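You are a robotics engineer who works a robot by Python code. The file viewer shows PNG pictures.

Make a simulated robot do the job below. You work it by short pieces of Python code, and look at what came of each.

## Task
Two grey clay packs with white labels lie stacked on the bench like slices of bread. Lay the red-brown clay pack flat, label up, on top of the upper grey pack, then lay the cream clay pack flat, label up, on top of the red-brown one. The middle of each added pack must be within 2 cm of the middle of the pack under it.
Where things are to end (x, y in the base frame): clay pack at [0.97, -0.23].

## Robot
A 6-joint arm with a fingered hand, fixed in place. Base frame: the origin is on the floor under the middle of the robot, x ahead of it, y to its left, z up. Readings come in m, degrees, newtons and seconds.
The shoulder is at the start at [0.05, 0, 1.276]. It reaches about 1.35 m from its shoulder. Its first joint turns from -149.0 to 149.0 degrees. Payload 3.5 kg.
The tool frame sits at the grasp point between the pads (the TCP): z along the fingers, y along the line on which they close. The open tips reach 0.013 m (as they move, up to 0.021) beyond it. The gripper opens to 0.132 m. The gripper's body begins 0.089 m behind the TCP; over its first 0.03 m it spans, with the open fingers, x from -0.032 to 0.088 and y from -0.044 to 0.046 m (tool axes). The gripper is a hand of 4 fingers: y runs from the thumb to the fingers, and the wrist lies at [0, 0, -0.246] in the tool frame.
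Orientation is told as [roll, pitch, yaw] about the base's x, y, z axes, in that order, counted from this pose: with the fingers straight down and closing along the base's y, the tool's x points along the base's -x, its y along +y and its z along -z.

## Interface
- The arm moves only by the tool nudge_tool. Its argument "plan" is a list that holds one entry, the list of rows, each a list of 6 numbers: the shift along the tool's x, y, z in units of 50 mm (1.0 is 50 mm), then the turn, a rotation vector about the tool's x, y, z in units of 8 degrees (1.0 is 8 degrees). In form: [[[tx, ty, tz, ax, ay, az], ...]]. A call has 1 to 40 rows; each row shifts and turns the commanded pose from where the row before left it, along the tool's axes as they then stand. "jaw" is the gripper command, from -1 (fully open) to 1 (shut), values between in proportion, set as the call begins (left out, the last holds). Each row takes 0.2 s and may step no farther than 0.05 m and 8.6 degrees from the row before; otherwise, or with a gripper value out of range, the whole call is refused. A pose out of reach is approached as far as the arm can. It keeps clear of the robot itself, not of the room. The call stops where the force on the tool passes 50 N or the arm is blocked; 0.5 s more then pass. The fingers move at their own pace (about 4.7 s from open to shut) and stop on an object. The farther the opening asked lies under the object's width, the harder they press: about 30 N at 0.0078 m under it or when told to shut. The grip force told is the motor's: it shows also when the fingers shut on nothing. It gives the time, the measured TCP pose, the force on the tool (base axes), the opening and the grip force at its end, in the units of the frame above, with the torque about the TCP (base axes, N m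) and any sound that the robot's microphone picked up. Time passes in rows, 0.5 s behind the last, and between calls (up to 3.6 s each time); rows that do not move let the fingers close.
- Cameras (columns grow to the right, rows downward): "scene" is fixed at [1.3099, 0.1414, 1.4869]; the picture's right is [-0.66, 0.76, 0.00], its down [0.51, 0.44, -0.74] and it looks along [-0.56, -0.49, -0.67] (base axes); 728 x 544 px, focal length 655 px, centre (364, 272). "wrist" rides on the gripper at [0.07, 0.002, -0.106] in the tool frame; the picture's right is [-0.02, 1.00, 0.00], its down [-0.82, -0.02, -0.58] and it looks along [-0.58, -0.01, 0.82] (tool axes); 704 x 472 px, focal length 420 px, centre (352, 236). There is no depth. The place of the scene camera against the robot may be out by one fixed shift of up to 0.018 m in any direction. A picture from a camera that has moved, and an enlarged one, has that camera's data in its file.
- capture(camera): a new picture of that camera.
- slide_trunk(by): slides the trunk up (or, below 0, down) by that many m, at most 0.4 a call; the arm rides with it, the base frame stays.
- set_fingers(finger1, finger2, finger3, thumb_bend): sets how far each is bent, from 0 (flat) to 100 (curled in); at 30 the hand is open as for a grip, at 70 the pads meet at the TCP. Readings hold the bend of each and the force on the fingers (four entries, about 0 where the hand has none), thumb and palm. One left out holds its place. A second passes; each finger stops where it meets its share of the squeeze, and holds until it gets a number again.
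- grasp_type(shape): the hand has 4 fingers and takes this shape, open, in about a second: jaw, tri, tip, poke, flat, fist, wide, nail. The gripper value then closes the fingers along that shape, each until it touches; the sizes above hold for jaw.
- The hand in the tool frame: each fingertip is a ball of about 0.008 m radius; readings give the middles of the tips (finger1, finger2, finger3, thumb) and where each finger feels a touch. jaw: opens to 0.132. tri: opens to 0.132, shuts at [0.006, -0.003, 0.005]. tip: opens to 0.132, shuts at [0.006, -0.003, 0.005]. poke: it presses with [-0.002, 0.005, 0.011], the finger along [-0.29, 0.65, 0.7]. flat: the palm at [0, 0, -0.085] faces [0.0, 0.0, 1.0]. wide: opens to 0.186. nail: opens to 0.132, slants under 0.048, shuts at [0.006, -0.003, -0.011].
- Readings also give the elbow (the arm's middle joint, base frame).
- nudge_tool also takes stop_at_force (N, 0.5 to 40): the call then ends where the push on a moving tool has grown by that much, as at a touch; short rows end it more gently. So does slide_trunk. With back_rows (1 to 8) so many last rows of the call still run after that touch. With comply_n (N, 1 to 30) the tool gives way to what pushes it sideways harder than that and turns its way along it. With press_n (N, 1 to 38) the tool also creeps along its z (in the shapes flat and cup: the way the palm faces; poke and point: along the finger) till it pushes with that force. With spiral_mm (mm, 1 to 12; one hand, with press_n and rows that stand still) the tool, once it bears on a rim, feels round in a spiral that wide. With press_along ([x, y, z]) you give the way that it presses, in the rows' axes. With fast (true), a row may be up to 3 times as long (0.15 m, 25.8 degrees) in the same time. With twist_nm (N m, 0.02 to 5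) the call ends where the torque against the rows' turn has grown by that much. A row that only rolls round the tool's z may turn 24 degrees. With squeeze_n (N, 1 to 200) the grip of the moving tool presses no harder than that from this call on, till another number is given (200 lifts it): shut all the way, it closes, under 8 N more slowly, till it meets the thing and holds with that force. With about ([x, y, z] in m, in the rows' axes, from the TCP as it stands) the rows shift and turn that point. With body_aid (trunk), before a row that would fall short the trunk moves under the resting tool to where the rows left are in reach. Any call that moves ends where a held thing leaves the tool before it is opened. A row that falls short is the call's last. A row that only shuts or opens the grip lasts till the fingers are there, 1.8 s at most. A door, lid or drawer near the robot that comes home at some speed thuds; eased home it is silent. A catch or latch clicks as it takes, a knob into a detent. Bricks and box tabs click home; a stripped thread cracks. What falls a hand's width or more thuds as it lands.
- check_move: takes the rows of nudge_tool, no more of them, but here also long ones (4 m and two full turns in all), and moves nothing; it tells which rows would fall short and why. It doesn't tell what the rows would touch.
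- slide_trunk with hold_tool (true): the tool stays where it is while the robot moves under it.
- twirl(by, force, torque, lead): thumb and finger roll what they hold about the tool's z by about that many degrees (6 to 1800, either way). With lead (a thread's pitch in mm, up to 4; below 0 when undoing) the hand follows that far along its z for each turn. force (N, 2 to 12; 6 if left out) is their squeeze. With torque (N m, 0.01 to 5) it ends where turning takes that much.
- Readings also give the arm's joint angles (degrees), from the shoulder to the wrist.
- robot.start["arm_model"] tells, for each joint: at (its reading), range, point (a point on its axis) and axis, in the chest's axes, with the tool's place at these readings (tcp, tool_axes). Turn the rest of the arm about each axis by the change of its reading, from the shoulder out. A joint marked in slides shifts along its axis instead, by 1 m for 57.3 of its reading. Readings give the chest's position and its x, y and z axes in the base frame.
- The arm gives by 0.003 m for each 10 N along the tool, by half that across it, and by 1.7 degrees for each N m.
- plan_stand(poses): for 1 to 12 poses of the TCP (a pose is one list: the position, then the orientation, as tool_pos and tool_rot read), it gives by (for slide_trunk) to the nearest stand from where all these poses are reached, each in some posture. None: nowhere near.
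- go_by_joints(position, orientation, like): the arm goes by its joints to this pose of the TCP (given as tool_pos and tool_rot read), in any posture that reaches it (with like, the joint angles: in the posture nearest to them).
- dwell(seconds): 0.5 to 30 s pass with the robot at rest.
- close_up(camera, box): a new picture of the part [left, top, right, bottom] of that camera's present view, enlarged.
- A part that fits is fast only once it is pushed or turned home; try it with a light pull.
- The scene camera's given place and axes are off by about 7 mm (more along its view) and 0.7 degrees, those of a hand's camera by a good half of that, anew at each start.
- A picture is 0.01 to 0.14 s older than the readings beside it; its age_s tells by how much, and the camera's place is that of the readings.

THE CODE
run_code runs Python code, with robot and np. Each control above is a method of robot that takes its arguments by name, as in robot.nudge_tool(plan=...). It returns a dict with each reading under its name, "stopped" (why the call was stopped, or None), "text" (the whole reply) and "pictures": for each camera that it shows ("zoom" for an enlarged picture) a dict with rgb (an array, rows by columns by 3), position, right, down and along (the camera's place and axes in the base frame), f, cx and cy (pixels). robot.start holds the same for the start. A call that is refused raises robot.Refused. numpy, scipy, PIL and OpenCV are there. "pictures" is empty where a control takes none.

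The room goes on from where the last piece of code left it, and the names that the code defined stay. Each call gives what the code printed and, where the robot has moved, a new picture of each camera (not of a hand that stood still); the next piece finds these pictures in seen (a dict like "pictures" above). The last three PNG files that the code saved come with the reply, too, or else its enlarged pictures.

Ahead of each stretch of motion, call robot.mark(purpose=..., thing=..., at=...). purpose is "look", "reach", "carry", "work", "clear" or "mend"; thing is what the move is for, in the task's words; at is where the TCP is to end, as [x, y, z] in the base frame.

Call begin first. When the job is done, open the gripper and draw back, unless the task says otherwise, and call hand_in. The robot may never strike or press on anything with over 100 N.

Request:
begin()

```text
The code runs in /workdir/runs/start0.
time_s: 0.0
tool_pos: [0.6997, 0.031, 1.0293]
tool_rot: [0.0, 0.0, -0.1]
force: [0.7, -0.2, -0.1]
torque: [-0.03, 0.01, 0.01]
opening: 0.132
gripper_force: 0.0
shape: jaw
bend: [30.0, 30.0, 30.0, 30.0]
finger forces: [0.1, 0.1, 0.0, 0.0, 0.0, 0.0]
fingertips: [[0.0178, 0.0738, 0.0048], [-0.0183, 0.0736, 0.0052], [-0.018, -0.0744, 0.0043], [0.0174, -0.0734, 0.005]]
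joint angles: [-2.8, 0.0, 4.9, 4.9, 0.0, -90.0, -87.2]
elbow: [0.5979, 0.0274, 1.2772]
trunk travel left (down, up): [-0.941, 0.029]
chest position: [-0.0001, -0.0011, 1.2755]
chest axes: [[1.0, 0.0002, 0.0], [-0.0002, 1.0, 0.0], [0.0, 0.0, 1.0]]
at 0 s; pictures: scene, wrist
```

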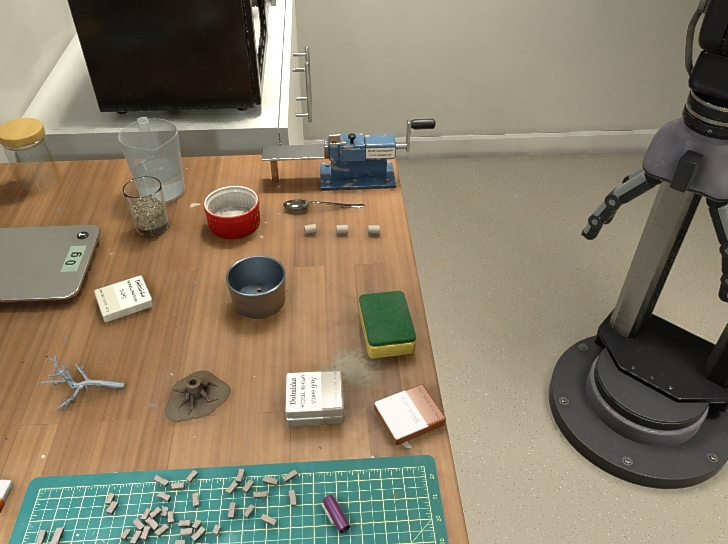

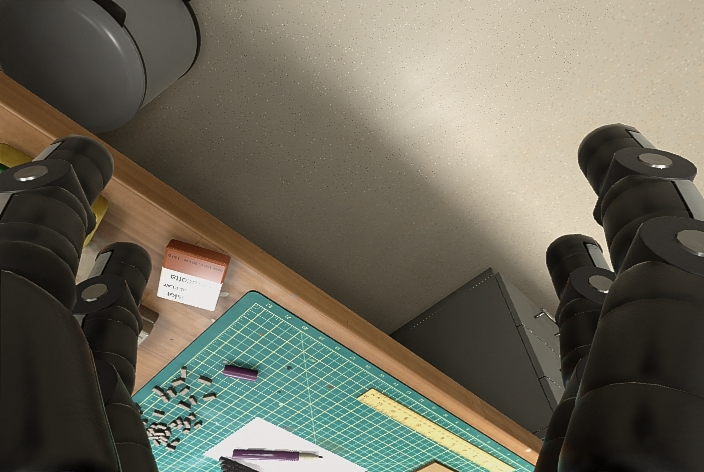

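```python
from PIL import Image
import json
print({k:v for k,v in robot.start.items() if k not in ('pictures','text')})
for c,p in robot.start['pictures'].items():
    print(c,{k:v for k,v in p.items() if k!='rgb'})
Z={}
for n,b in dict(grey=[260,350,380,440],red=[350,370,470,460],cream=[65,255,185,345]).items():
    r=robot.close_up(camera='scene',box=b)
    p=r['pictures']['zoom'];Z[n]=p
    print(n,{k:v for k,v in p.items() if k!='rgb'},p['rgb'].shape)
    Image.fromarray(p['rgb']).save(n+'.png')
```

```text
{'stopped': None, 'time_s': 0.0, 'tool_pos': [0.6997, 0.031, 1.0293], 'tool_rot': [0.0, 0.0, -0.1], 'force': [0.7, -0.2, -0.1], 'torque': [-0.03, 0.01, 0.01], 'opening': 0.132, 'gripper_force': 0.0, 'shape': 'jaw', 'bend': [30.0, 30.0, 30.0, 30.0], 'finger forces': [0.1, 0.1, 0.0, 0.0, 0.0, 0.0], 'fingertips': [[0.0178, 0.0738, 0.0048], [-0.0183, 0.0736, 0.0052], [-0.018, -0.0744, 0.0043], [0.0174, -0.0734, 0.005]], 'joint angles': [-2.8, 0.0, 4.9, 4.9, 0.0, -90.0, -87.2], 'elbow': [0.5979, 0.0274, 1.2772], 'trunk travel left (down, up)': [-0.941, 0.029], 'chest position': [-0.0001, -0.0011, 1.2755], 'chest axes': [[1.0, 0.0002, 0.0], [-0.0002, 1.0, 0.0], [0.0, 0.0, 1.0]], 'arm_model': {'at': [-2.77, 0.0, 4.87, 4.87, 0.0, -90.0, -87.24], 'range': [[-147.0, 147.0], [0.0, 0.0], [0.0, 18.0], [0.0, 18.0], [-164.0, 164.0], [-115.0, 115.0], [-172.0, 172.0]], 'point': [[0.05, 0.0, -0.11], [0.05, 0.0, 0.0], [0.4945, 0.0215, 0.0], [0.5993, 0.0266, 0.0], [0.5993, 0.0266, 0.0], [0.6992, 0.0314, 0.0], [0.6992, 0.0314, -0.065]], 'axis': [[0.0, 0.0, -1.0], [0.0, 0.0, 0.0], [0.9988, 0.0484, 0.0], [0.9988, 0.0484, 0.0], [0.9988, 0.0484, 0.0], [0.0484, -0.9988, 0.0], [0.0, 0.0, -1.0]], 'slides': [False, False, True, True, False, False, False], 'tcp': [0.6992, 0.0314, -0.2463], 'tool_axes':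 [[-1.0, -0.0002, 0.0], [-0.0002, 1.0, 0.0], [0.0, 0.0, -1.0]]}}
scene {'position': array([1.3099, 0.1414, 1.4869]), 'right': array([-0.655 ,  0.7556,  0.    ]), 'down': array([ 0.506 ,  0.4387, -0.7427]), 'along': array([-0.5611, -0.4865, -0.6697]), 'f': 655.1, 'cx': 364.0, 'cy': 272.0, 'age_s': 0.032}
wrist {'position': array([0.6288, 0.0331, 1.1363]), 'right': array([2.530e-02, 9.997e-01, 1.000e-04]), 'down': array([ 0.8167, -0.0207,  0.5768]), 'along': array([ 0.5766, -0.0145, -0.8169]), 'f': 420.0, 'cx': 352.0, 'cy': 236.0, 'age_s': 0.023}
grey {'position': array([1.3099, 0.1414, 1.4869]), 'right': array([-0.655 ,  0.7556,  0.    ]), 'down': array([ 0.506 ,  0.4387, -0.7427]), 'along': array([-0.5611, -0.4865, -0.6697]), 'f': 3959.6, 'cx': 630.0, 'cy': -471.5, 'age_s': 0.032} (544, 728, 3)
red {'position': array([1.3099, 0.1414, 1.4869]), 'right': array([-0.655 ,  0.7556,  0.    ]), 'down': array([ 0.506 ,  0.4387, -0.7427]), 'along': array([-0.5611, -0.4865, -0.6697]), 'f': 3959.6, 'cx': 86.0, 'cy': -592.4, 'age_s': 0.032} (544, 728, 3)
cream {'position': array([1.3099, 0.1414, 1.4869]), 'right': array([-0.655 ,  0.7556,  0.    ]), 'down': array([ 0.506 ,  0.4387, -0.7427]), 'along': array([-0.5611, -0.4865, -0.6697]), 'f': 3959.6, 'cx': 1808.6, 'cy': 102.8, 'age_s': 0.032} (544, 728, 3)
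at 0 s; pictures: grey.png, red.png, cream.png
```

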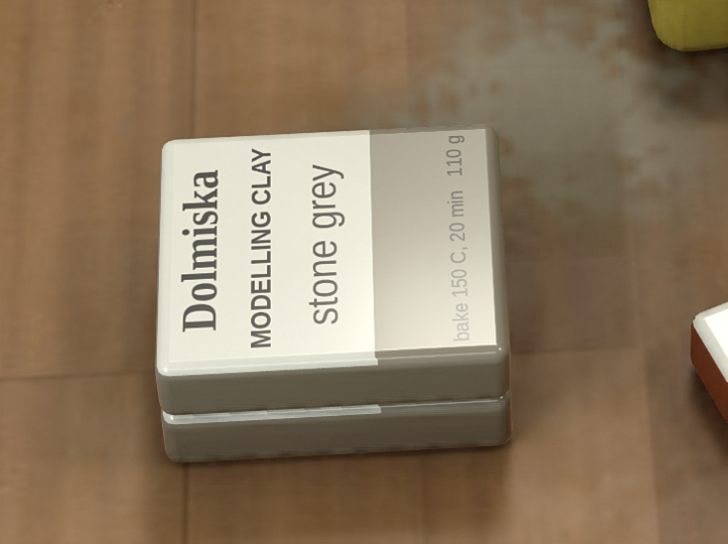

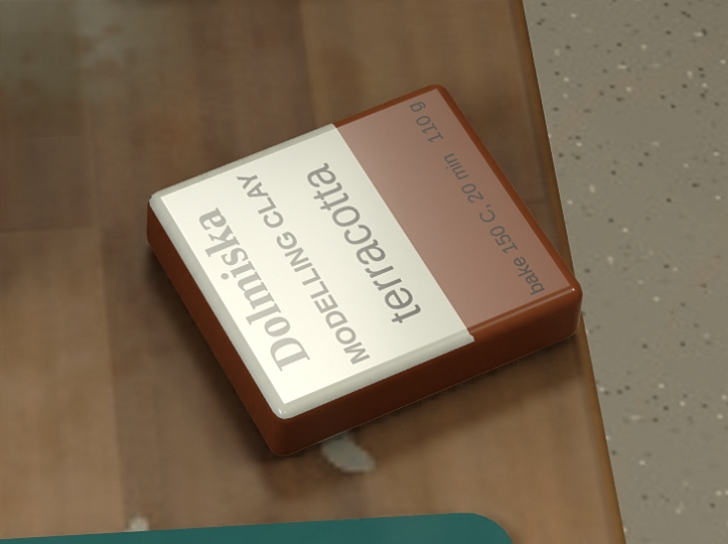

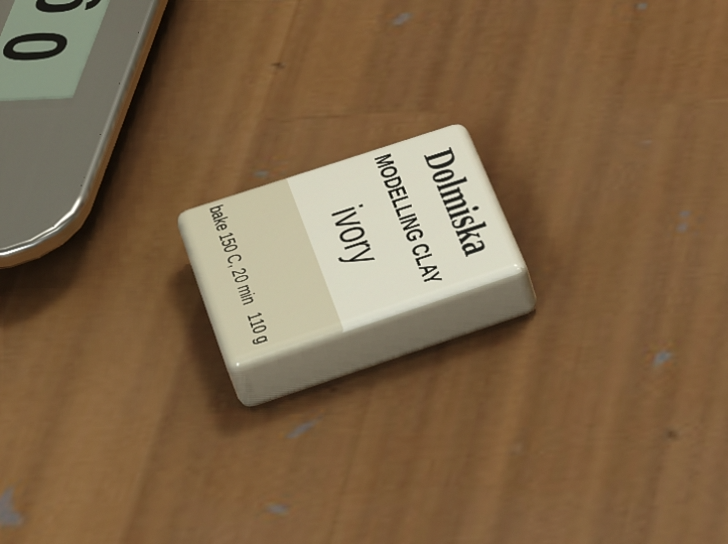

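```python
for n,c,b in [('wred','wrist',[130,225,270,319]),('wmat','wrist',[180,270,360,391]),('smat','scene',[310,440,450,544])]:
    r=robot.close_up(camera=c,box=b)
    p=r['pictures']['zoom'];Z[n]=p
    print(n,{k:v for k,v in p.items() if k!='rgb'},p['rgb'].shape)
    Image.fromarray(p['rgb']).save(n+'.png')
```

```text
wred {'position': array([0.6288, 0.0331, 1.1363]), 'right': array([2.530e-02, 9.997e-01, 1.000e-04]), 'down': array([ 0.8167, -0.0207,  0.5768]), 'along': array([ 0.5766, -0.0145, -0.8169]), 'f': 2109.0, 'cx': 1115.2, 'cy': 55.2, 'age_s': 0.023} (472, 704, 3)
wmat {'position': array([0.6288, 0.0331, 1.1363]), 'right': array([2.530e-02, 9.997e-01, 1.000e-04]), 'down': array([ 0.8167, -0.0207,  0.5768]), 'along': array([ 0.5766, -0.0145, -0.8169]), 'f': 1638.4, 'cx': 671.9, 'cy': -132.6, 'age_s': 0.023} (472, 704, 3)
smat {'position': array([1.3099, 0.1414, 1.4869]), 'right': array([-0.655 ,  0.7556,  0.    ]), 'down': array([ 0.506 ,  0.4387, -0.7427]), 'along': array([-0.5611, -0.4865, -0.6697]), 'f': 3406.4, 'cx': 280.8, 'cy': -870.4, 'age_s': 0.032} (544, 728, 3)
at 0 s; pictures: wred.png, wmat.png, smat.png
```

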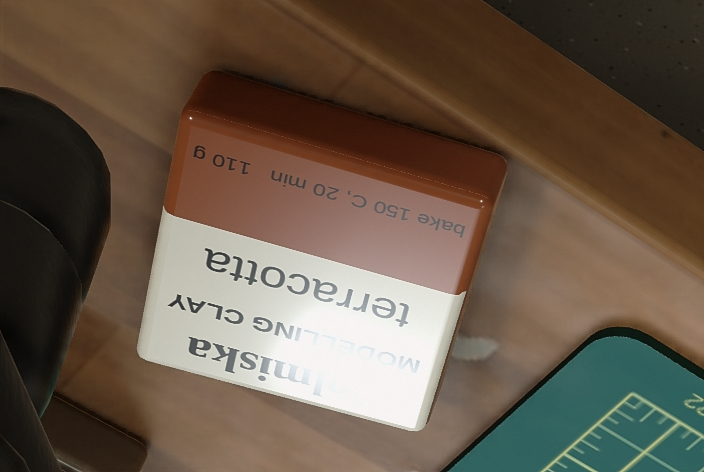

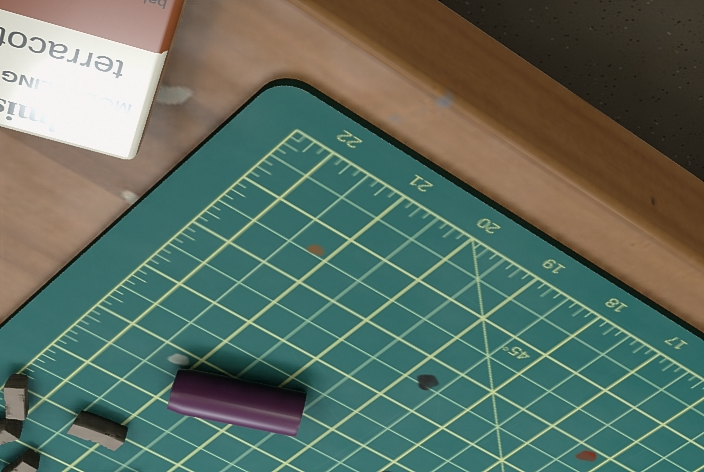

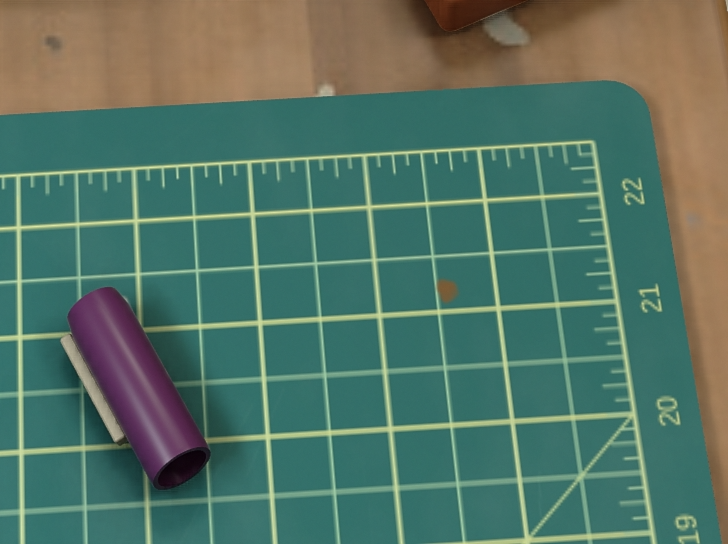

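```python
np.set_printoptions(precision=4,suppress=True)
def ray(p,u,v):
    d=np.array(p['along'])+np.array(p['right'])*(u-p['cx'])/p['f']+np.array(p['down'])*(v-p['cy'])/p['f']
    return np.array(p['position']),d/np.linalg.norm(d)
def tri(*rs):
    A=np.zeros((3,3));b=np.zeros(3)
    for o,d in rs:
        M=np.eye(3)-np.outer(d,d);A+=M;b+=M@o
    x=np.linalg.solve(A,b)
    return x,[ (np.eye(3)-np.outer(d,d))@(o-x) for o,d in rs]
def onz(p,u,v,z):
    o,d=ray(p,u,v);return o+d*(z-o[2])/d[2]
def proj(p,X):
    d=np.array(X)-p['position'];w=d@p['along']
    return np.array([p['cx']+p['f']*(d@p['right'])/w,p['cy']+p['f']*(d@p['down'])/w]).T
pairs=[('gridcorner','smat',(594,142),'wmat',(298,130)),('spot','smat',(447,291),'wmat',(316,250)),('20','smat',(633,413),'wmat',(472,238)),('diag','smat',(528,539),'wmat',(492,392)),
('label L','red',(333,125),'wred',(165,211)),('label R','red',(470,335),'wred',(463,294)),
('c110','red',(438,88),'wred',(188,116)),('cbake','red',(575,290),'wred',(485,200)),('cD','red',(282,414),'wred',(422,430)),('ca','red',(153,198),'wred',(139,356))]
for n,a,pa,b,pb in pairs:
    x,e=tri(ray(Z[a],*pa),ray(Z[b],*pb));print(n,x,e[0]-e[1])
```

```text
gridcorner [ 0.9493 -0.0787  0.8053] [ 0.      0.0011 -0.0004]
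spot [ 0.9989 -0.0811  0.8046] [ 0.      0.0013 -0.0004]
20 [ 0.995  -0.0342  0.8046] [-0.0001  0.0017 -0.0004]
diag [ 1.0393 -0.0297  0.8252] [-0.0001  0.0031 -0.0008]
label L [ 0.8856 -0.1581  0.8183] [ 0.0001  0.0005 -0.0003]
label R [ 0.9087 -0.1048  0.8181] [ 0.      0.0002 -0.0001]
c110 [ 0.8631 -0.1475  0.8179] [ 0.      0.0005 -0.0002]
cbake [ 0.8854 -0.0958  0.8171] [ 0.      0.0005 -0.0002]
cD [ 0.9473 -0.1218  0.8174] [-0.     -0.0002  0.0001]
ca [ 0.9243 -0.1749  0.8176] [ 0.0001  0.0005 -0.0003]
at 0 s; pictures: none, as the robot has not moved
```

```python
def rect(p,pts,z):
    P=np.array([onz(p,*q,z) for q in pts])
    c=P.mean(0)
    e=[P[(i+1)%4]-P[i] for i in range(4)]
    print(' centre',c,'len',[round(np.linalg.norm(x),4) for x in e],'ang',[round(np.degrees(np.arctan2(x[1],x[0])),1) for x in e])
    return P
for z in (0.818,):
    print('red');Pr=rect(Z['red'],[(146,197),(441,81),(584,291),(282,421)],z)
    print('wred');rect(Z['wred'],[(134,359),(185,111),(493,199),(426,435)],z)
    print('cream');Pc=rect(Z['cream'],[(175,214),(463,121),(530,272),(234,371)],z)
for z in (0.833,0.836,0.84):
    print('grey');Pg=rect(Z['grey'],[(161,138),(498,124),(511,353),(155,374)],z)
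# thickness
def thick(p,top,bot,z):
    X=onz(p,*top,z)
    hs=np.linspace(0,0.05,501);e=[np.linalg.norm(proj(p,X-[0,0,h])-bot) for h in hs]
    return hs[np.argmin(e)],min(e)
print(thick(Z['red'],(282,416),(278,458),.818),thick(Z['cream'],(236,366),(247,407),.818),thick(Z['grey'],(377,360),(380,408),.835),thick(Z['grey'],(377,358),(382,453),.835))
S=robot.start['pictures']['scene']
for n,q,z in [('sponge',(360,295),.83),('sponge',(404,291),.83),('sponge',(416,340),.83),('sponge',(369,346),.83),('pot',(256,274),.85),('potb',(258,317),.80),('stump',(197,383),.83),('scale',(100,228),.82),('scale',(78,297),.82),('tree',(125,386),.805),('glass',(150,228),.80),('ramekin',(232,199),.84),('edge',(440,380),.8),('edge',(466,530),.8)]:
    print(n,onz(S,*q,z))
```

```text
red
 centre [ 0.9052 -0.1344  0.818 ] len [np.float64(0.0698), np.float64(0.0591), np.float64(0.0693), np.float64(0.0598)] ang [np.float64(156.5), np.float64(66.4), np.float64(-22.9), np.float64(-113.2)]
wred
 centre [ 0.9049 -0.1348  0.818 ] len [np.float64(0.069), np.float64(0.0584), np.float64(0.069), np.float64(0.0601)] ang [np.float64(155.8), np.float64(67.1), np.float64(-22.8), np.float64(-112.9)]
cream
 centre [ 1.0193 -0.5786  0.818 ] len [np.float64(0.0705), np.float64(0.0617), np.float64(0.0699), np.float64(0.0613)] ang [np.float64(159.6), np.float64(69.8), np.float64(-20.8), np.float64(-109.6)]
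grey
 centre [ 0.968  -0.2362  0.833 ] len [np.float64(0.071), np.float64(0.0589), np.float64(0.071), np.float64(0.0602)] ang [np.float64(134.0), np.float64(44.9), np.float64(-45.0), np.float64(-135.2)]
grey
 centre [ 0.9696 -0.2344  0.836 ] len [np.float64(0.0707), np.float64(0.0586), np.float64(0.0707), np.float64(0.0599)] ang [np.float64(134.0), np.float64(44.9), np.float64(-45.0), np.float64(-135.2)]
grey
 centre [ 0.9717 -0.2321  0.84  ] len [np.float64(0.0702), np.float64(0.0582), np.float64(0.0703), np.float64(0.0595)] ang [np.float64(134.0), np.float64(44.9), np.float64(-45.0), np.float64(-135.2)]
(np.float64(0.0146), np.float64(1.314573840593523)) (np.float64(0.0134), np.float64(4.138455060000739)) (np.float64(0.016), np.float64(0.19042768492082274)) (np.float64(0.0322), np.float64(1.4855528642952105))
sponge [ 0.8007 -0.3077  0.83  ]
sponge [ 0.7526 -0.265   0.83  ]
sponge [ 0.8168 -0.1937  0.83  ]
sponge [ 0.8663 -0.2345  0.83  ]
pot [ 0.8819 -0.4365  0.85  ]
potb [ 0.9093 -0.4101  0.8   ]
stump [ 1.0553 -0.358   0.83  ]
scale [ 0.9536 -0.7414  0.82  ]
scale [ 1.0655 -0.6226  0.82  ]
tree [ 1.1101 -0.444   0.805 ]
glass [ 0.8875 -0.704   0.8   ]
ramekin [ 0.7748 -0.6165  0.84  ]
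edge [ 0.8298 -0.1417  0.8   ]
edge [0.9788 0.0014 0.8   ]
at 0 s; pictures: none, as the robot has not moved
```

```python
from scipy.spatial.transform import Rotation as Rot, Slerp
R0=np.diag([-1.,1,-1])
def RR(rpy): return Rot.from_euler('xyz',rpy,degrees=True).as_matrix()@R0
def rpy(R): return Rot.from_matrix(R@R0.T).as_euler('xyz',degrees=True)
def rows_from(poses):
    rows=[]
    for (p,R),(q,Q) in zip(poses[:-1],poses[1:]):
        rows.append([float(x) for x in np.r_[R.T@(np.array(q)-p)/0.05,Rot.from_matrix(R.T@Q).as_rotvec(degrees=True)/8]])
    return rows
cur=robot.start
def pose(r): return np.array(r['tool_pos']),RR(r['tool_rot'])
for tgt,o in [([.905,-.1346,1.029],[0,0,-23.2]),([.905,-.1346,1.0],[0,0,-23.2]),([.905,-.1346,.92],[0,0,-23.2]),([.905,-.1346,.825],[0,0,-23.2]),([1.019,-.579,1.029],[0,0,-20.5]),([1.019,-.579,1.029],[0,-5,-20.5]),([1.019,-.579,1.029],[0,-7,-20.5])]:
    r=robot.check_move(plan=[rows_from([pose(cur),(np.array(tgt),RR(o))])])
    print(tgt,o,r['text'])
for ps in ([[.905,-.1346,.825,0,0,-23.2]],[[.905,-.1346,.825,0,0,-23.2],[.905,-.1346,.89,0,0,-23.2]],[[1.019,-.579,.825,0,0,-20.5]],[[1.019,-.579,.825,0,-6,-20.5]]):
    print(robot.plan_stand(poses=ps)['text'])
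```

```text
[0.905, -0.1346, 1.029] [0, 0, -23.2] every row is in reach
fingertips at the last pose, as now bent (base frame): [[0.917, -0.059, 1.025], [0.95, -0.073, 1.025], [0.892, -0.209, 1.025], [0.859, -0.195, 1.025]]
[0.905, -0.1346, 1.0] [0, 0, -23.2] would fall short: row 1 (row 1: the arm can't take that pose from this posture; short by 0.243 m and 21.0 degrees; no clear posture reaches the last pose from here; with body_aid the robot looks for a place from which the rows are in reach)
fingertips at the last pose, as now bent (base frame): [[0.917, -0.059, 0.996], [0.95, -0.073, 0.996], [0.892, -0.209, 0.996], [0.859, -0.195, 0.996]]
[0.905, -0.1346, 0.92] [0, 0, -23.2] would fall short: row 1 (row 1: the arm can't take that pose from this posture; short by 0.283 m and 23.0 degrees; no clear posture reaches the last pose from here; with body_aid the robot looks for a place from which the rows are in reach)
fingertips at the last pose, as now bent (base frame): [[0.917, -0.059, 0.916], [0.95, -0.073, 0.916], [0.892, -0.209, 0.916], [0.859, -0.195, 0.916]]
[0.905, -0.1346, 0.825] [0, 0, -23.2] would fall short: row 1 (row 1: the arm can't take that pose from this posture; short by 0.332 m and 23.0 degrees; no clear posture reaches the last pose from here; with body_aid the robot looks for a place from which the rows are in reach)
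fingertips at the last pose, as now bent (base frame): [[0.917, -0.059, 0.821], [0.95, -0.073, 0.821], [0.892, -0.209, 0.821], [0.859, -0.195, 0.821]]
[1.019, -0.579, 1.029] [0, 0, -20.5] would fall short: row 1 (row 1: joint 2, 3 at its end (1 is at the shoulder); short by 0.018 m and 1.0 degrees; no clear posture reaches the last pose from here; with body_aid the robot looks for a place from which the rows are in reach)
fingertips at the last pose, as now bent (base frame): [[1.029, -0.502, 1.025], [1.062, -0.515, 1.025], [1.011, -0.654, 1.025], [0.977, -0.641, 1.025]]
[1.019, -0.579, 1.029] [0, -5, -20.5] every row is in reach
fingertips at the last pose, as now bent (base frame): [[1.029, -0.502, 1.023], [1.063, -0.515, 1.026], [1.011, -0.654, 1.026], [0.978, -0.641, 1.023]]
[1.019, -0.579, 1.029] [0, -7, -20.5] every row is in reach
fingertips at the last pose, as now bent (base frame): [[1.029, -0.503, 1.022], [1.063, -0.515, 1.027], [1.011, -0.654, 1.027], [0.978, -0.641, 1.022]]
by: None
by: None
by: None
by: None
at 0 s; pictures: scene, wrist
```

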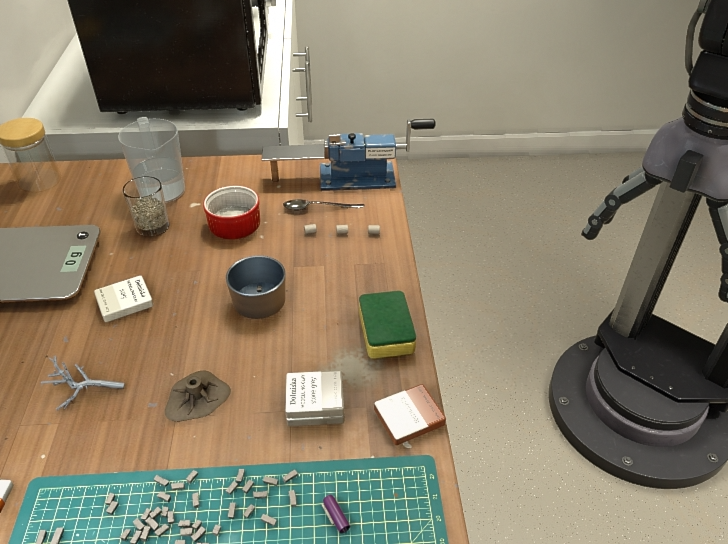

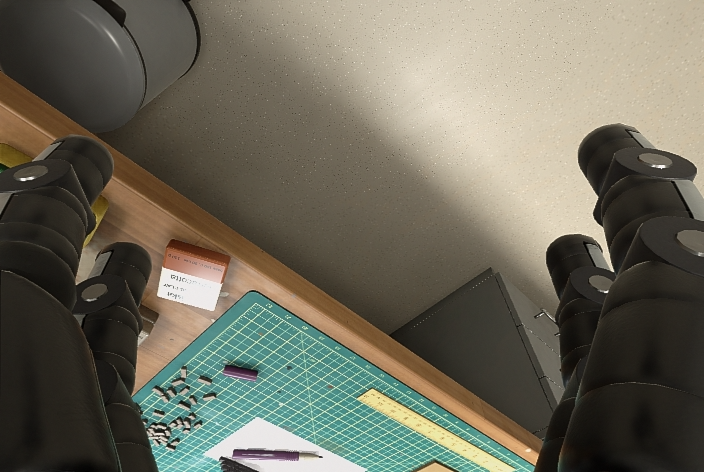

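```python
for tgt,o in [([.6997,.031,1.024],[0,0,0]),([.6997,.031,1.019],[0,0,0]),([.6997,.031,1.009],[0,0,0]),([.6997,.031,1.039],[0,0,0]),([1.019,-.579,1.030],[0,-4,-20.5]),([1.019,-.579,1.030],[0,-4.5,-20.5])]:
    r=robot.check_move(plan=[rows_from([pose(cur),(np.array(tgt),RR(o))])])
    print(tgt,o,r['text'])
print(r.keys())
```

```text
[0.6997, 0.031, 1.024] [0, 0, 0] would fall short: row 1 (row 1: the arm can't take that pose from this posture; short by 0.005 m and 0.0 degrees; no clear posture reaches the last pose from here; with body_aid the robot looks for a place from which the rows are in reach)
fingertips at the last pose, as now bent (base frame): [[0.681, 0.105, 1.02], [0.717, 0.105, 1.02], [0.717, -0.043, 1.02], [0.681, -0.043, 1.02]]
[0.6997, 0.031, 1.019] [0, 0, 0] would fall short: row 1 (row 1: the arm can't take that pose from this posture; short by 0.01 m and 0.0 degrees; no clear posture reaches the last pose from here; with body_aid the robot looks for a place from which the rows are in reach)
fingertips at the last pose, as now bent (base frame): [[0.681, 0.105, 1.015], [0.717, 0.105, 1.015], [0.717, -0.043, 1.015], [0.681, -0.043, 1.015]]
[0.6997, 0.031, 1.009] [0, 0, 0] would fall short: row 1 (row 1: the arm can't take that pose from this posture; short by 0.02 m and 0.0 degrees; no clear posture reaches the last pose from here; with body_aid the robot looks for a place from which the rows are in reach)
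fingertips at the last pose, as now bent (base frame): [[0.681, 0.105, 1.005], [0.717, 0.105, 1.005], [0.717, -0.043, 1.005], [0.681, -0.043, 1.005]]
[0.6997, 0.031, 1.039] [0, 0, 0] would fall short: row 1 (row 1: the arm can't take that pose from this posture; short by 0.01 m and 0.0 degrees; no clear posture reaches the last pose from here; it does with the tool turned by [-15.0, 0.0, 0.0] degrees about the base axes; with body_aid the robot looks for a place from which the rows are in reach)
fingertips at the last pose, as now bent (base frame): [[0.681, 0.105, 1.035], [0.717, 0.105, 1.035], [0.717, -0.043, 1.035], [0.681, -0.043, 1.035]]
[1.019, -0.579, 1.03] [0, -4, -20.5] every row is in reach
fingertips at the last pose, as now bent (base frame): [[1.029, -0.502, 1.024], [1.063, -0.515, 1.027], [1.011, -0.654, 1.027], [0.977, -0.641, 1.024]]
[1.019, -0.579, 1.03] [0, -4.5, -20.5] every row is in reach
fingertips at the last pose, as now bent (base frame): [[1.029, -0.502, 1.024], [1.063, -0.515, 1.027], [1.011, -0.654, 1.027], [0.978, -0.641, 1.024]]
dict_keys(['stopped', 'text', 'every row is in reach', 'fingertips at the last pose, as now bent (base frame)', 'pictures'])
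at 0 s; pictures: scene, wrist
```

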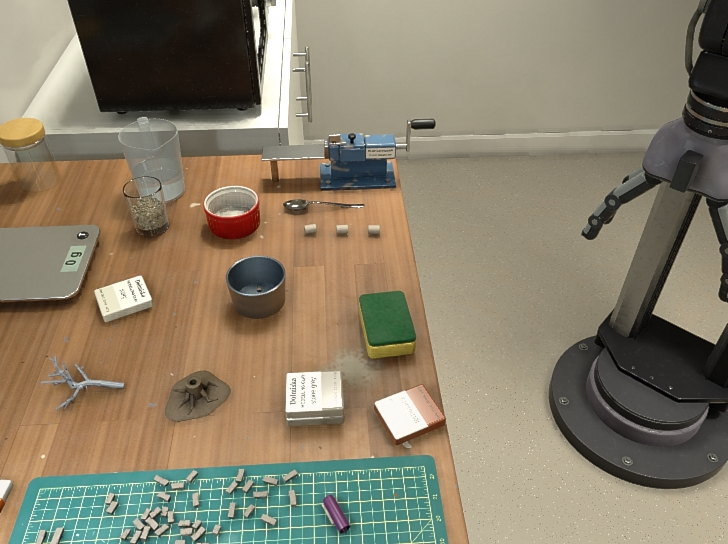

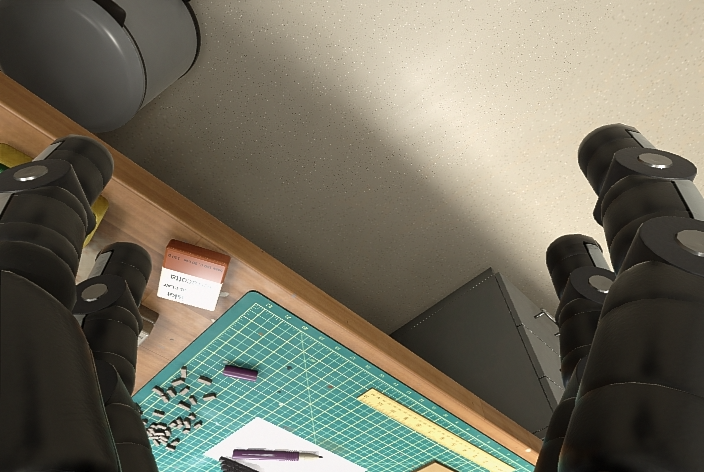

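```python
L=0.2463
def path(r,xy,o,n=None,R_from=None):
    p,R=pose(r)
    if R_from is not None: R=RR(R_from)
    Q=RR(o)
    wz=p[2]-L*R[2,2]
    d=np.linalg.norm(np.array(xy)-p[:2]);a=np.degrees(Rot.from_matrix(R.T@Q).magnitude())
    if n is None: n=int(max(2,np.ceil(d/0.022),np.ceil(a/3.5)))
    sl=Slerp([0,1],Rot.from_matrix([R,Q]));ps=[(p,R)]
    for i in range(1,n+1):
        t=i/n;s=3*t*t-2*t**3
        M=sl(s).as_matrix()
        ps.append((np.r_[p[:2]+s*(np.array(xy)-p[:2]),wz+L*M[2,2]],M))
    return rows_from(ps)
def jaw(w): return 1-2*w/0.132
def show(r):
    print({k:r.get(k) for k in ('stopped','time_s','tool_pos','tool_rot','force','torque','opening','gripper_force','finger forces','fingertips','joint angles')})
robot.mark(purpose='reach',thing='red-brown clay pack',at=[0.905,-0.1346,0.825])
cur=robot.nudge_tool(plan=[path(cur,[.905,-.1346],[0,0,-23.2],R_from=[0,0,0])],jaw=jaw(0.092));show(cur)
if not cur['stopped']:
    cur=robot.slide_trunk(by=0.885-cur['tool_pos'][2]);print(cur['text'])
```

```text
{'stopped': None, 'time_s': 3.0, 'tool_pos': [0.9039, -0.1347, 1.0311], 'tool_rot': [-0.2, -0.2, -23.1], 'force': [-0.3, -0.2, 0.5], 'torque': [-0.02, 0.01, -0.01], 'opening': 0.0909, 'gripper_force': 0.1, 'finger forces': [0.0, 0.0, 0.0, 0.0, 0.1, 0.0], 'fingertips': [[0.0186, 0.0538, 0.0049], [-0.0176, 0.0543, 0.0047], [-0.0179, -0.0538, 0.0052], [0.018, -0.0543, 0.0048]], 'joint angles': [8.9, 0.0, 11.0, 11.0, -0.2, -89.9, -75.7]}
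time_s: 5.1
tool_pos: [0.9049, -0.1348, 0.8848]
tool_rot: [-0.2, -0.3, -23.1]
force: [0.1, 0.1, -0.5]
torque: [0.04, 0.02, -0.03]
opening: 0.0909
gripper_force: 0.0
shape: jaw
bend: [42.0, 42.0, 42.0, 43.0]
finger forces: [0.0, 0.1, 0.0, 0.0, 0.0, 0.1]
fingertips: [[0.0186, 0.0538, 0.0049], [-0.0176, 0.0543, 0.0047], [-0.0179, -0.0538, 0.0052], [0.018, -0.0543, 0.0048]]
joint angles: [8.9, 0.0, 11.0, 11.0, -0.2, -89.9, -75.8]
elbow: [0.8054, -0.1183, 1.1292]
trunk travel left (down, up): [-0.795, 0.175]
chest position: [-0.0002, 0.0001, 1.1303]
chest axes: [[1.0, 0.0, 0.0], [0.0, 1.0, 0.0], [0.0, 0.0, 1.0]]
at 5 s; pictures: scene, wrist
```

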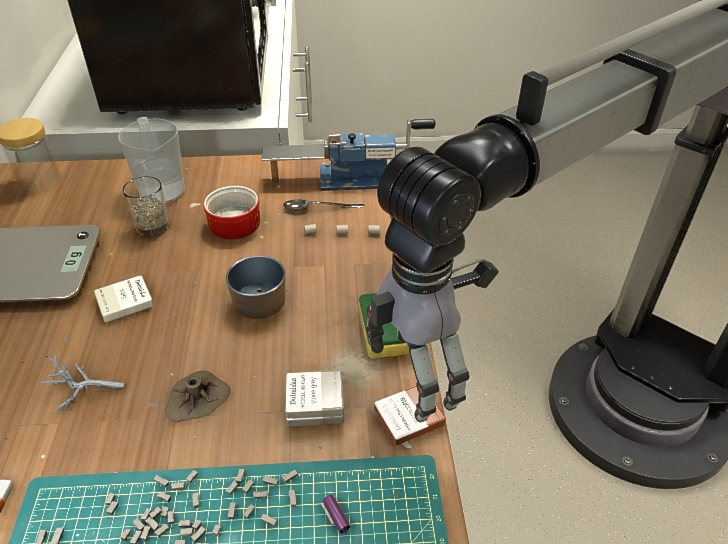

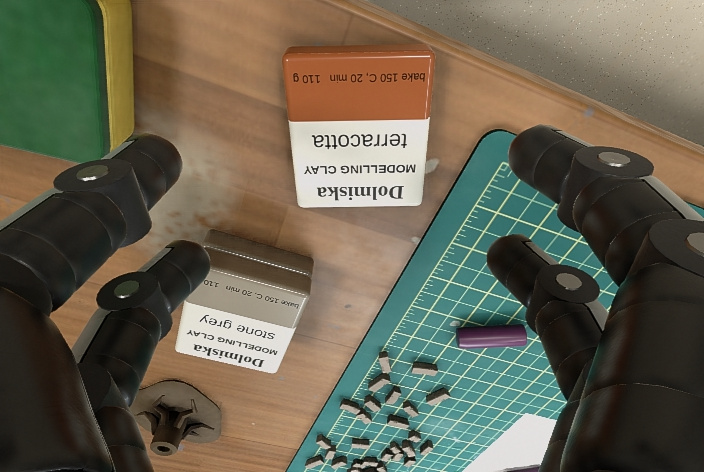

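```python
W1=seen['wrist'];S1=seen['scene']
for n,c,b in [('wred2','wrist',[215,30,505,224]),('wgrey2','wrist',[120,215,370,383])]:
    r=robot.close_up(camera=c,box=b)
    p=r['pictures']['zoom'];Z[n]=p
    Image.fromarray(p['rgb']).save(n+'.png')
p,R=pose(cur)
for t in cur['fingertips']:
    X=p+R@np.array(t);print(X,proj(W1,X),proj(S1,X))
for z in (.815,.818,.821):
    rect(W1,[(298,208),(283,52),(436,52),(422,206)],z)
    rect(W1,[(175,350),(199,255),(311,284),(277,375)],z+.016)
print(tri(ray(W1,505,162),ray(Z['smat'],594,142),ray(Z['wmat'],298,130)))
```

```text
[ 0.9089 -0.078   0.8796] [543.9328 156.6486] [449.9034 406.7227]
[ 0.9424 -0.0918  0.88  ] [519.7917 257.9184] [422.2056 418.609 ]
[ 0.9003 -0.1913  0.8799] [196.4754 264.4512] [377.8612 352.091 ]
[ 0.8671 -0.1777  0.8801] [164.4928 167.8849] [403.5796 342.0312]
 centre [ 0.9068 -0.1332  0.815 ] len [np.float64(0.0711), np.float64(0.0595), np.float64(0.0699), np.float64(0.0602)] ang [np.float64(155.9), np.float64(65.5), np.float64(-23.5), np.float64(-113.4)]
 centre [ 0.9689 -0.2315  0.831 ] len [np.float64(0.0748), np.float64(0.0557), np.float64(0.0777), np.float64(0.0607)] ang [np.float64(133.1), np.float64(46.1), np.float64(-43.1), np.float64(-136.7)]
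 centre [ 0.9057 -0.1327  0.818 ] len [np.float64(0.0698), np.float64(0.0584), np.float64(0.0687), np.float64(0.0592)] ang [np.float64(155.9), np.float64(65.5), np.float64(-23.5), np.float64(-113.4)]
 centre [ 0.9665 -0.2291  0.834 ] len [np.float64(0.0734), np.float64(0.0547), np.float64(0.0763), np.float64(0.0596)] ang [np.float64(133.1), np.float64(46.1), np.float64(-43.1), np.float64(-136.7)]
 centre [ 0.9045 -0.1323  0.821 ] len [np.float64(0.0686), np.float64(0.0574), np.float64(0.0675), np.float64(0.0582)] ang [np.float64(155.9), np.float64(65.5), np.float64(-23.5), np.float64(-113.4)]
 centre [ 0.9641 -0.2268  0.837 ] len [np.float64(0.072), np.float64(0.0536), np.float64(0.0748), np.float64(0.0584)] ang [np.float64(133.1), np.float64(46.1), np.float64(-43.1), np.float64(-136.7)]
(array([ 0.9494, -0.0778,  0.8061]), [array([0.0002, 0.0012, 0.0003]), array([ 0.0004, -0.    , -0.0002]), array([-0.0006, -0.0012, -0.0002])])
at 5 s; pictures: wred2.png, wgrey2.png
```

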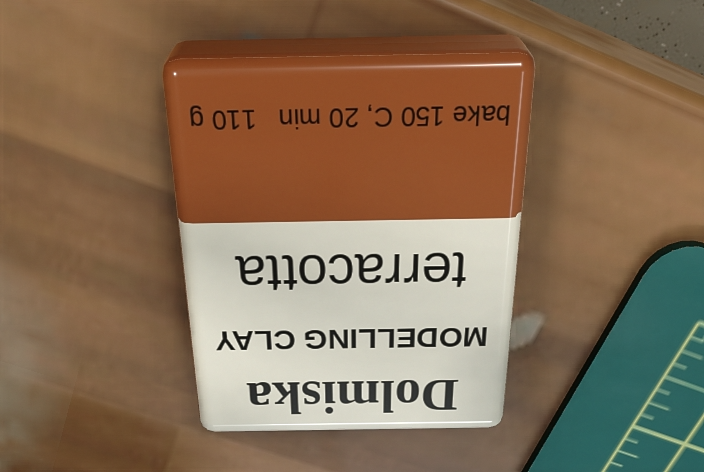

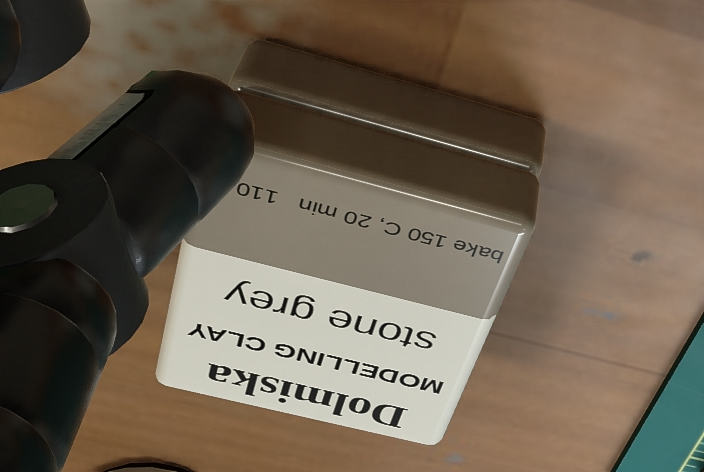

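```python
from PIL import ImageDraw
tipsW=[p+R@np.array(t) for t in cur['fingertips']]
for n,c,b in [('wtl','wrist',[20,120,290,301]),('wtr','wrist',[400,115,670,296]),('stip','scene',[340,325,480,430])]:
    r=robot.close_up(camera=c,box=b)
    q=r['pictures']['zoom'];Z[n]=q
    im=Image.fromarray((255*(q['rgb']/255.)**0.6).astype('uint8'));d=ImageDraw.Draw(im)
    for X in tipsW:
        v=X-q['position'];v/=np.linalg.norm(v);a=np.cross(v,[0,0,1]);a/=np.linalg.norm(a);b_=np.cross(v,a)
        pts=[tuple(proj(q,X+0.008*(np.cos(t)*a+np.sin(t)*b_))) for t in np.linspace(0,2*np.pi,50)]
        d.line(pts,fill=(255,0,0));print(n,proj(q,X))
    im.save(n+'.png')
```

```text
wtl [1366.1419   95.6007]
wtl [1303.1968  359.6496]
wtl [460.1882 376.6831]
wtl [376.7973 124.898 ]
wtr [375.2419 108.6007]
wtr [312.2968 372.6496]
wtr [-530.7118  389.6831]
wtr [-614.1027  137.898 ]
stip [570.7427 423.3629]
stip [427.2476 484.9425]
stip [197.5113 140.3301]
stip [330.7516  88.2129]
at 5 s; pictures: wtl.png, wtr.png, stip.png
```

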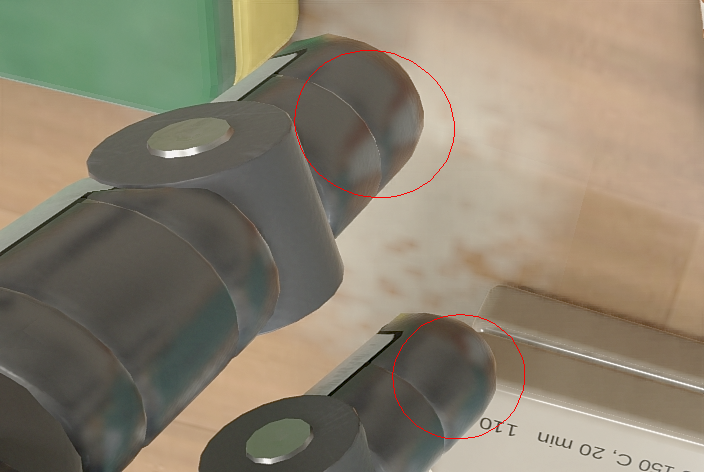

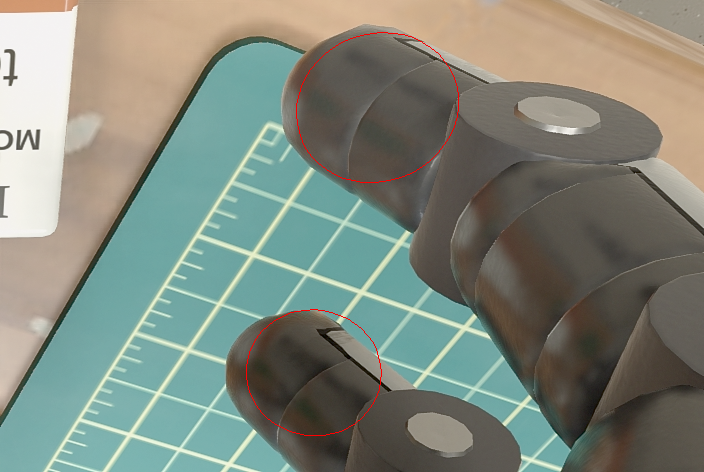

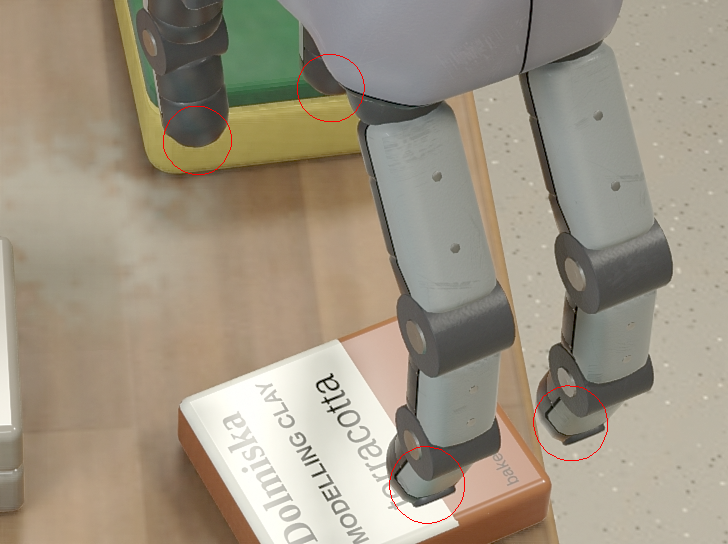

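```python
from scipy.optimize import least_squares
def corr(p,x):
    A=np.array([p['right'],p['down'],p['along']]).T
    B=A@Rot.from_rotvec(x[3:]).as_matrix()
    q=dict(p);q['position']=p['position']+A@x[:3];q['right'],q['down'],q['along']=B.T
    return q
def isw(p): return np.linalg.norm(p['position']-S['position'])>0.01
known=[(tipsW[0],'wtr',(375.2-16,108.6-6)),(tipsW[1],'wtr',(312.3-21,372.6+2)),(tipsW[2],'wtl',(460.2-28,376.7-3)),(tipsW[3],'wtl',(376.8-29,124.9-13)),
(tipsW[0],'stip',(570.7-3,423.4-17)),(tipsW[1],'stip',(427.2-5,484.9-17)),(tipsW[2],'stip',(197.5-4,140.3-26))]
feat={'grid':[('smat',(594,142)),('wmat',(298,130)),('wtr',(270,123))],
'spot':[('smat',(447,291)),('wmat',(316,250))],'20':[('smat',(633,413)),('wmat',(472,238))],
'lL':[('red',(333,125)),('wred',(165,211)),('wred2',(181,222))],
'lR':[('red',(470,335)),('wred',(463,294)),('wred2',(518,217))],
'white':[('smat',(326,90)),('wmat',(129,196)),('wtr',(40,325))],
'gR':[('grey',(377,360)),('wgrey2',(491,319))],'gL':[('grey',(369,131)),('wgrey2',(184,241))]}
def bundle():
    names=list(feat)
    X0=[tri(*[ray(Z[n],*q) for n,q in feat[k]])[0] for k in names]
    def res(x):
        o=list(x[:3]/.003)+list(x[3:6]/.008)+list(x[6:9]/.009)+list(x[9:12]/.012)
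        C=lambda n:corr(Z[n],x[:6] if isw(Z[n]) else x[6:12])
        sc=lambda n:Z[n]['f']/(420 if isw(Z[n]) else 655)
        for X,n,q in known: o+=list((proj(C(n),X)-q)/sc(n)/(2 if isw(Z[n]) else 1))
        for i,k in enumerate(names):
            for n,q in feat[k]: o+=list((proj(C(n),x[12+3*i:15+3*i])-q)/sc(n)/(1.5 if isw(Z[n]) else .5))
        return np.array(o)
    s=least_squares(res,np.r_[np.zeros(12),np.ravel(X0)],x_scale=.01)
    sd=np.sqrt(np.diag(np.linalg.inv(s.jac.T@s.jac)))
    print(s.cost,s.x[:12])
    for i,k in enumerate(names): print(k,s.x[12+3*i:15+3*i],sd[12+3*i:15+3*i])
    return s.x[:6],s.x[6:12]
xw,xs=bundle()
C=lambda p:corr(p,xw if isw(p) else xs)
for z in (.814,.816,.818):
    print(z)
    rect(C(Z['red']),[(146,197),(441,81),(584,291),(282,421)],z)
    rect(C(Z['wred2']),[(201,433),(162,62),(538,56),(502,429)],z)
    rect(C(Z['grey']),[(161,138),(498,124),(511,353),(155,374)],z+.016)
    rect(C(Z['cream']),[(175,214),(463,121),(530,272),(234,371)],z)
```

```text
3.038161203871635 [ 0.0021  0.0003  0.0014 -0.0015  0.0043 -0.0054  0.0023  0.0022  0.0059
 -0.0046 -0.0027 -0.006 ]
grid [ 0.9518 -0.0748  0.8048] [0.0009 0.0007 0.0013]
spot [ 1.001  -0.0767  0.8046] [0.0013 0.001  0.0023]
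20 [ 0.9967 -0.0301  0.8046] [0.0013 0.0011 0.0023]
lL [ 0.889  -0.1545  0.8171] [0.0006 0.0007 0.0015]
lR [ 0.9118 -0.1013  0.8176] [0.0007 0.0006 0.0013]
white [ 0.9799 -0.1289  0.8022] [0.0009 0.0007 0.0015]
gR [ 0.9864 -0.2036  0.8333] [0.001  0.0009 0.0014]
gL [ 0.9458 -0.245   0.8329] [0.0009 0.0012 0.0015]
0.814
 centre [ 0.9065 -0.1321  0.814 ] len [np.float64(0.0694), np.float64(0.0586), np.float64(0.0689), np.float64(0.0593)] ang [np.float64(156.8), np.float64(66.8), np.float64(-22.5), np.float64(-112.7)]
 centre [ 0.9095 -0.1316  0.814 ] len [np.float64(0.07), np.float64(0.0604), np.float64(0.0699), np.float64(0.0603)] ang [np.float64(156.7), np.float64(66.7), np.float64(-23.4), np.float64(-113.2)]
 centre [ 0.9704 -0.2321  0.83  ] len [np.float64(0.0704), np.float64(0.0582), np.float64(0.0705), np.float64(0.0595)] ang [np.float64(134.4), np.float64(45.2), np.float64(-44.5), np.float64(-134.9)]
 centre [ 1.0236 -0.571   0.814 ] len [np.float64(0.0699), np.float64(0.0608), np.float64(0.0693), np.float64(0.0604)] ang [np.float64(159.9), np.float64(70.2), np.float64(-20.4), np.float64(-109.2)]
0.816
 centre [ 0.9077 -0.1313  0.816 ] len [np.float64(0.0692), np.float64(0.0584), np.float64(0.0687), np.float64(0.0591)] ang [np.float64(156.8), np.float64(66.8), np.float64(-22.5), np.float64(-112.7)]
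 centre [ 0.9088 -0.1313  0.816 ] len [np.float64(0.0692), np.float64(0.0597), np.float64(0.0691), np.float64(0.0596)] ang [np.float64(156.7), np.float64(66.7), np.float64(-23.4), np.float64(-113.2)]
 centre [ 0.9714 -0.231   0.832 ] len [np.float64(0.0702), np.float64(0.058), np.float64(0.0703), np.float64(0.0593)] ang [np.float64(134.4), np.float64(45.2), np.float64(-44.5), np.float64(-134.9)]
 centre [ 1.0244 -0.5689  0.816 ] len [np.float64(0.0697), np.float64(0.0606), np.float64(0.0691), np.float64(0.0602)] ang [np.float64(159.9), np.float64(70.2), np.float64(-20.4), np.float64(-109.2)]
0.818
 centre [ 0.9089 -0.1305  0.818 ] len [np.float64(0.069), np.float64(0.0582), np.float64(0.0685), np.float64(0.0589)] ang [np.float64(156.8), np.float64(66.8), np.float64(-22.5), np.float64(-112.7)]
 centre [ 0.908 -0.131  0.818] len [np.float64(0.0684), np.float64(0.059), np.float64(0.0683), np.float64(0.0589)] ang [np.float64(156.7), np.float64(66.7), np.float64(-23.4), np.float64(-113.2)]
 centre [ 0.9725 -0.2298  0.834 ] len [np.float64(0.07), np.float64(0.0578), np.float64(0.0701), np.float64(0.0591)] ang [np.float64(134.4), np.float64(45.2), np.float64(-44.5), np.float64(-134.9)]
 centre [ 1.0253 -0.5668  0.818 ] len [np.float64(0.0695), np.float64(0.0604), np.float64(0.0689), np.float64(0.06)] ang [np.float64(159.9), np.float64(70.2), np.float64(-20.4), np.float64(-109.2)]
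at 5 s; pictures: none, as the robot has not moved
```

```python
robot.mark(purpose='reach',thing='red-brown clay pack',at=[0.908,-0.1312,0.816])
cur=robot.nudge_tool(plan=[path(cur,[.908,-.1312],[0,0,-23.2],R_from=[0,0,-23.2])],jaw=jaw(0.078));show(cur)
cur=robot.slide_trunk(by=0.816-cur['tool_pos'][2],stop_at_force=4);print(cur['text'])
```

```text
{'stopped': None, 'time_s': 6.0, 'tool_pos': [0.9067, -0.13, 0.8839], 'tool_rot': [-0.2, -0.3, -23.1], 'force': [0.1, 0.4, 0.8], 'torque': [-0.03, -0.01, 0.01], 'opening': 0.0808, 'gripper_force': 1.2, 'finger forces': [0.0, 0.0, 0.0, 0.0, 0.0, 0.1], 'fingertips': [[0.018, 0.0474, 0.0049], [-0.0181, 0.0467, 0.0055], [-0.0177, -0.0475, 0.0044], [0.0182, -0.0471, 0.0051]], 'joint angles': [8.6, 0.0, 11.1, 11.1, -0.2, -89.9, -75.5]}
time_s: 10.7
tool_pos: [0.9067, -0.1304, 0.815]
tool_rot: [-0.2, -0.3, -23.1]
force: [0.2, 0.5, -0.1]
torque: [-0.02, 0.01, 0.0]
opening: 0.0776
gripper_force: 0.0
shape: jaw
bend: [46.0, 46.0, 46.0, 47.0]
finger forces: [0.0, 0.0, 0.1, 0.1, 0.0, 0.0]
fingertips: [[0.018, 0.0474, 0.0049], [-0.0181, 0.0467, 0.0055], [-0.0177, -0.0475, 0.0044], [0.0182, -0.0471, 0.0051]]
joint angles: [8.6, 0.0, 11.1, 11.1, -0.2, -89.9, -75.5]
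elbow: [0.8061, -0.1156, 1.0638]
trunk travel left (down, up): [-0.727, 0.243]
chest position: [-0.0001, 0.0001, 1.0625]
chest axes: [[1.0, 0.0, 0.0], [0.0, 1.0, 0.0], [0.0, 0.0, 1.0]]
at 11 s; pictures: scene, wrist
```

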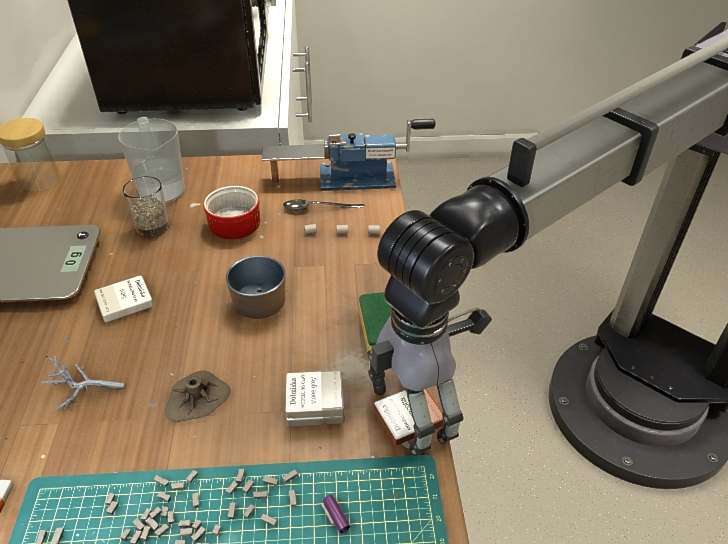

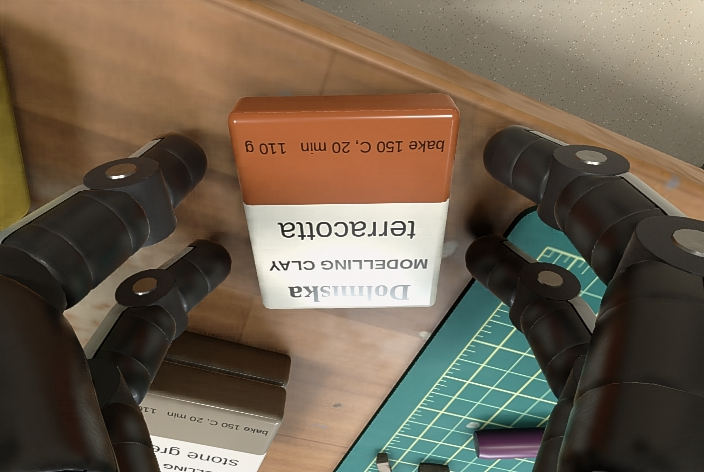

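```python
Z['W2']=seen['wrist']
for z in (.814,.816,.818): rect(C(Z['W2']),[(262,309),(226,111),(463,107),(436,307)],z)
print(tri(ray(C(Z['W2']),245,204),ray(C(Z['wred2']),181,222)),tri(ray(C(Z['W2']),447,201),ray(C(Z['wred2']),518,217)))
cur=robot.nudge_tool(plan=[[[0]*6]],jaw=1,squeeze_n=12);print(cur['text'])
```

```text
centre [ 0.9111 -0.132   0.814 ] len [np.float64(0.072), np.float64(0.0612), np.float64(0.0719), np.float64(0.0623)] ang [np.float64(156.1), np.float64(66.8), np.float64(-23.1), np.float64(-113.1)]
 centre [ 0.9099 -0.1314  0.816 ] len [np.float64(0.0706), np.float64(0.0601), np.float64(0.0706), np.float64(0.0611)] ang [np.float64(156.1), np.float64(66.8), np.float64(-23.1), np.float64(-113.1)]
 centre [ 0.9087 -0.1308  0.818 ] len [np.float64(0.0693), np.float64(0.0589), np.float64(0.0692), np.float64(0.0599)] ang [np.float64(156.1), np.float64(66.8), np.float64(-23.1), np.float64(-113.1)]
(array([ 0.8885, -0.1532,  0.8211]), [array([0.0005, 0.0003, 0.    ]), array([-0.0005, -0.0003, -0.    ])]) (array([ 0.9095, -0.1014,  0.8233]), [array([0., 0., 0.]), array([-0., -0., -0.])])
time_s: 12.2
tool_pos: [0.9068, -0.1304, 0.8148]
tool_rot: [-0.2, -0.3, -23.1]
force: [0.4, 0.2, 0.7]
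mean force: [0.01, 0.06, 0.12]
torque: [-0.01, 0.01, 0.01]
opening: 0.0545
gripper_force: 12.4
shape: jaw
bend: [54.0, 54.0, 54.0, 54.0]
finger forces: [10.3, 10.4, 10.4, 0.0, 10.3, 0.0]
fingertips: [[0.0171, 0.0348, 0.0053], [-0.0178, 0.034, 0.005], [-0.018, -0.0345, 0.0041], [0.0174, -0.0345, 0.0048]]
touch: [[0.0176, 0.0295, 0.0048], [-0.0183, 0.0301, 0.0048], [-0.018, -0.0296, 0.0051], [0.018, -0.0303, 0.005]]
joint angles: [8.6, 0.0, 11.1, 11.1, -0.2, -89.9, -75.5]
elbow: [0.8092, -0.1131, 1.0637]
joints allow a turn about the tool's z of: [240.0, -90.0]
trunk travel left (down, up): [-0.727, 0.243]
chest position: [-0.0, 0.0001, 1.0625]
chest axes: [[1.0, 0.0, -0.0001], [0.0, 1.0, 0.0], [0.0001, 0.0, 1.0]]
at 12 s; pictures: scene, wrist
```

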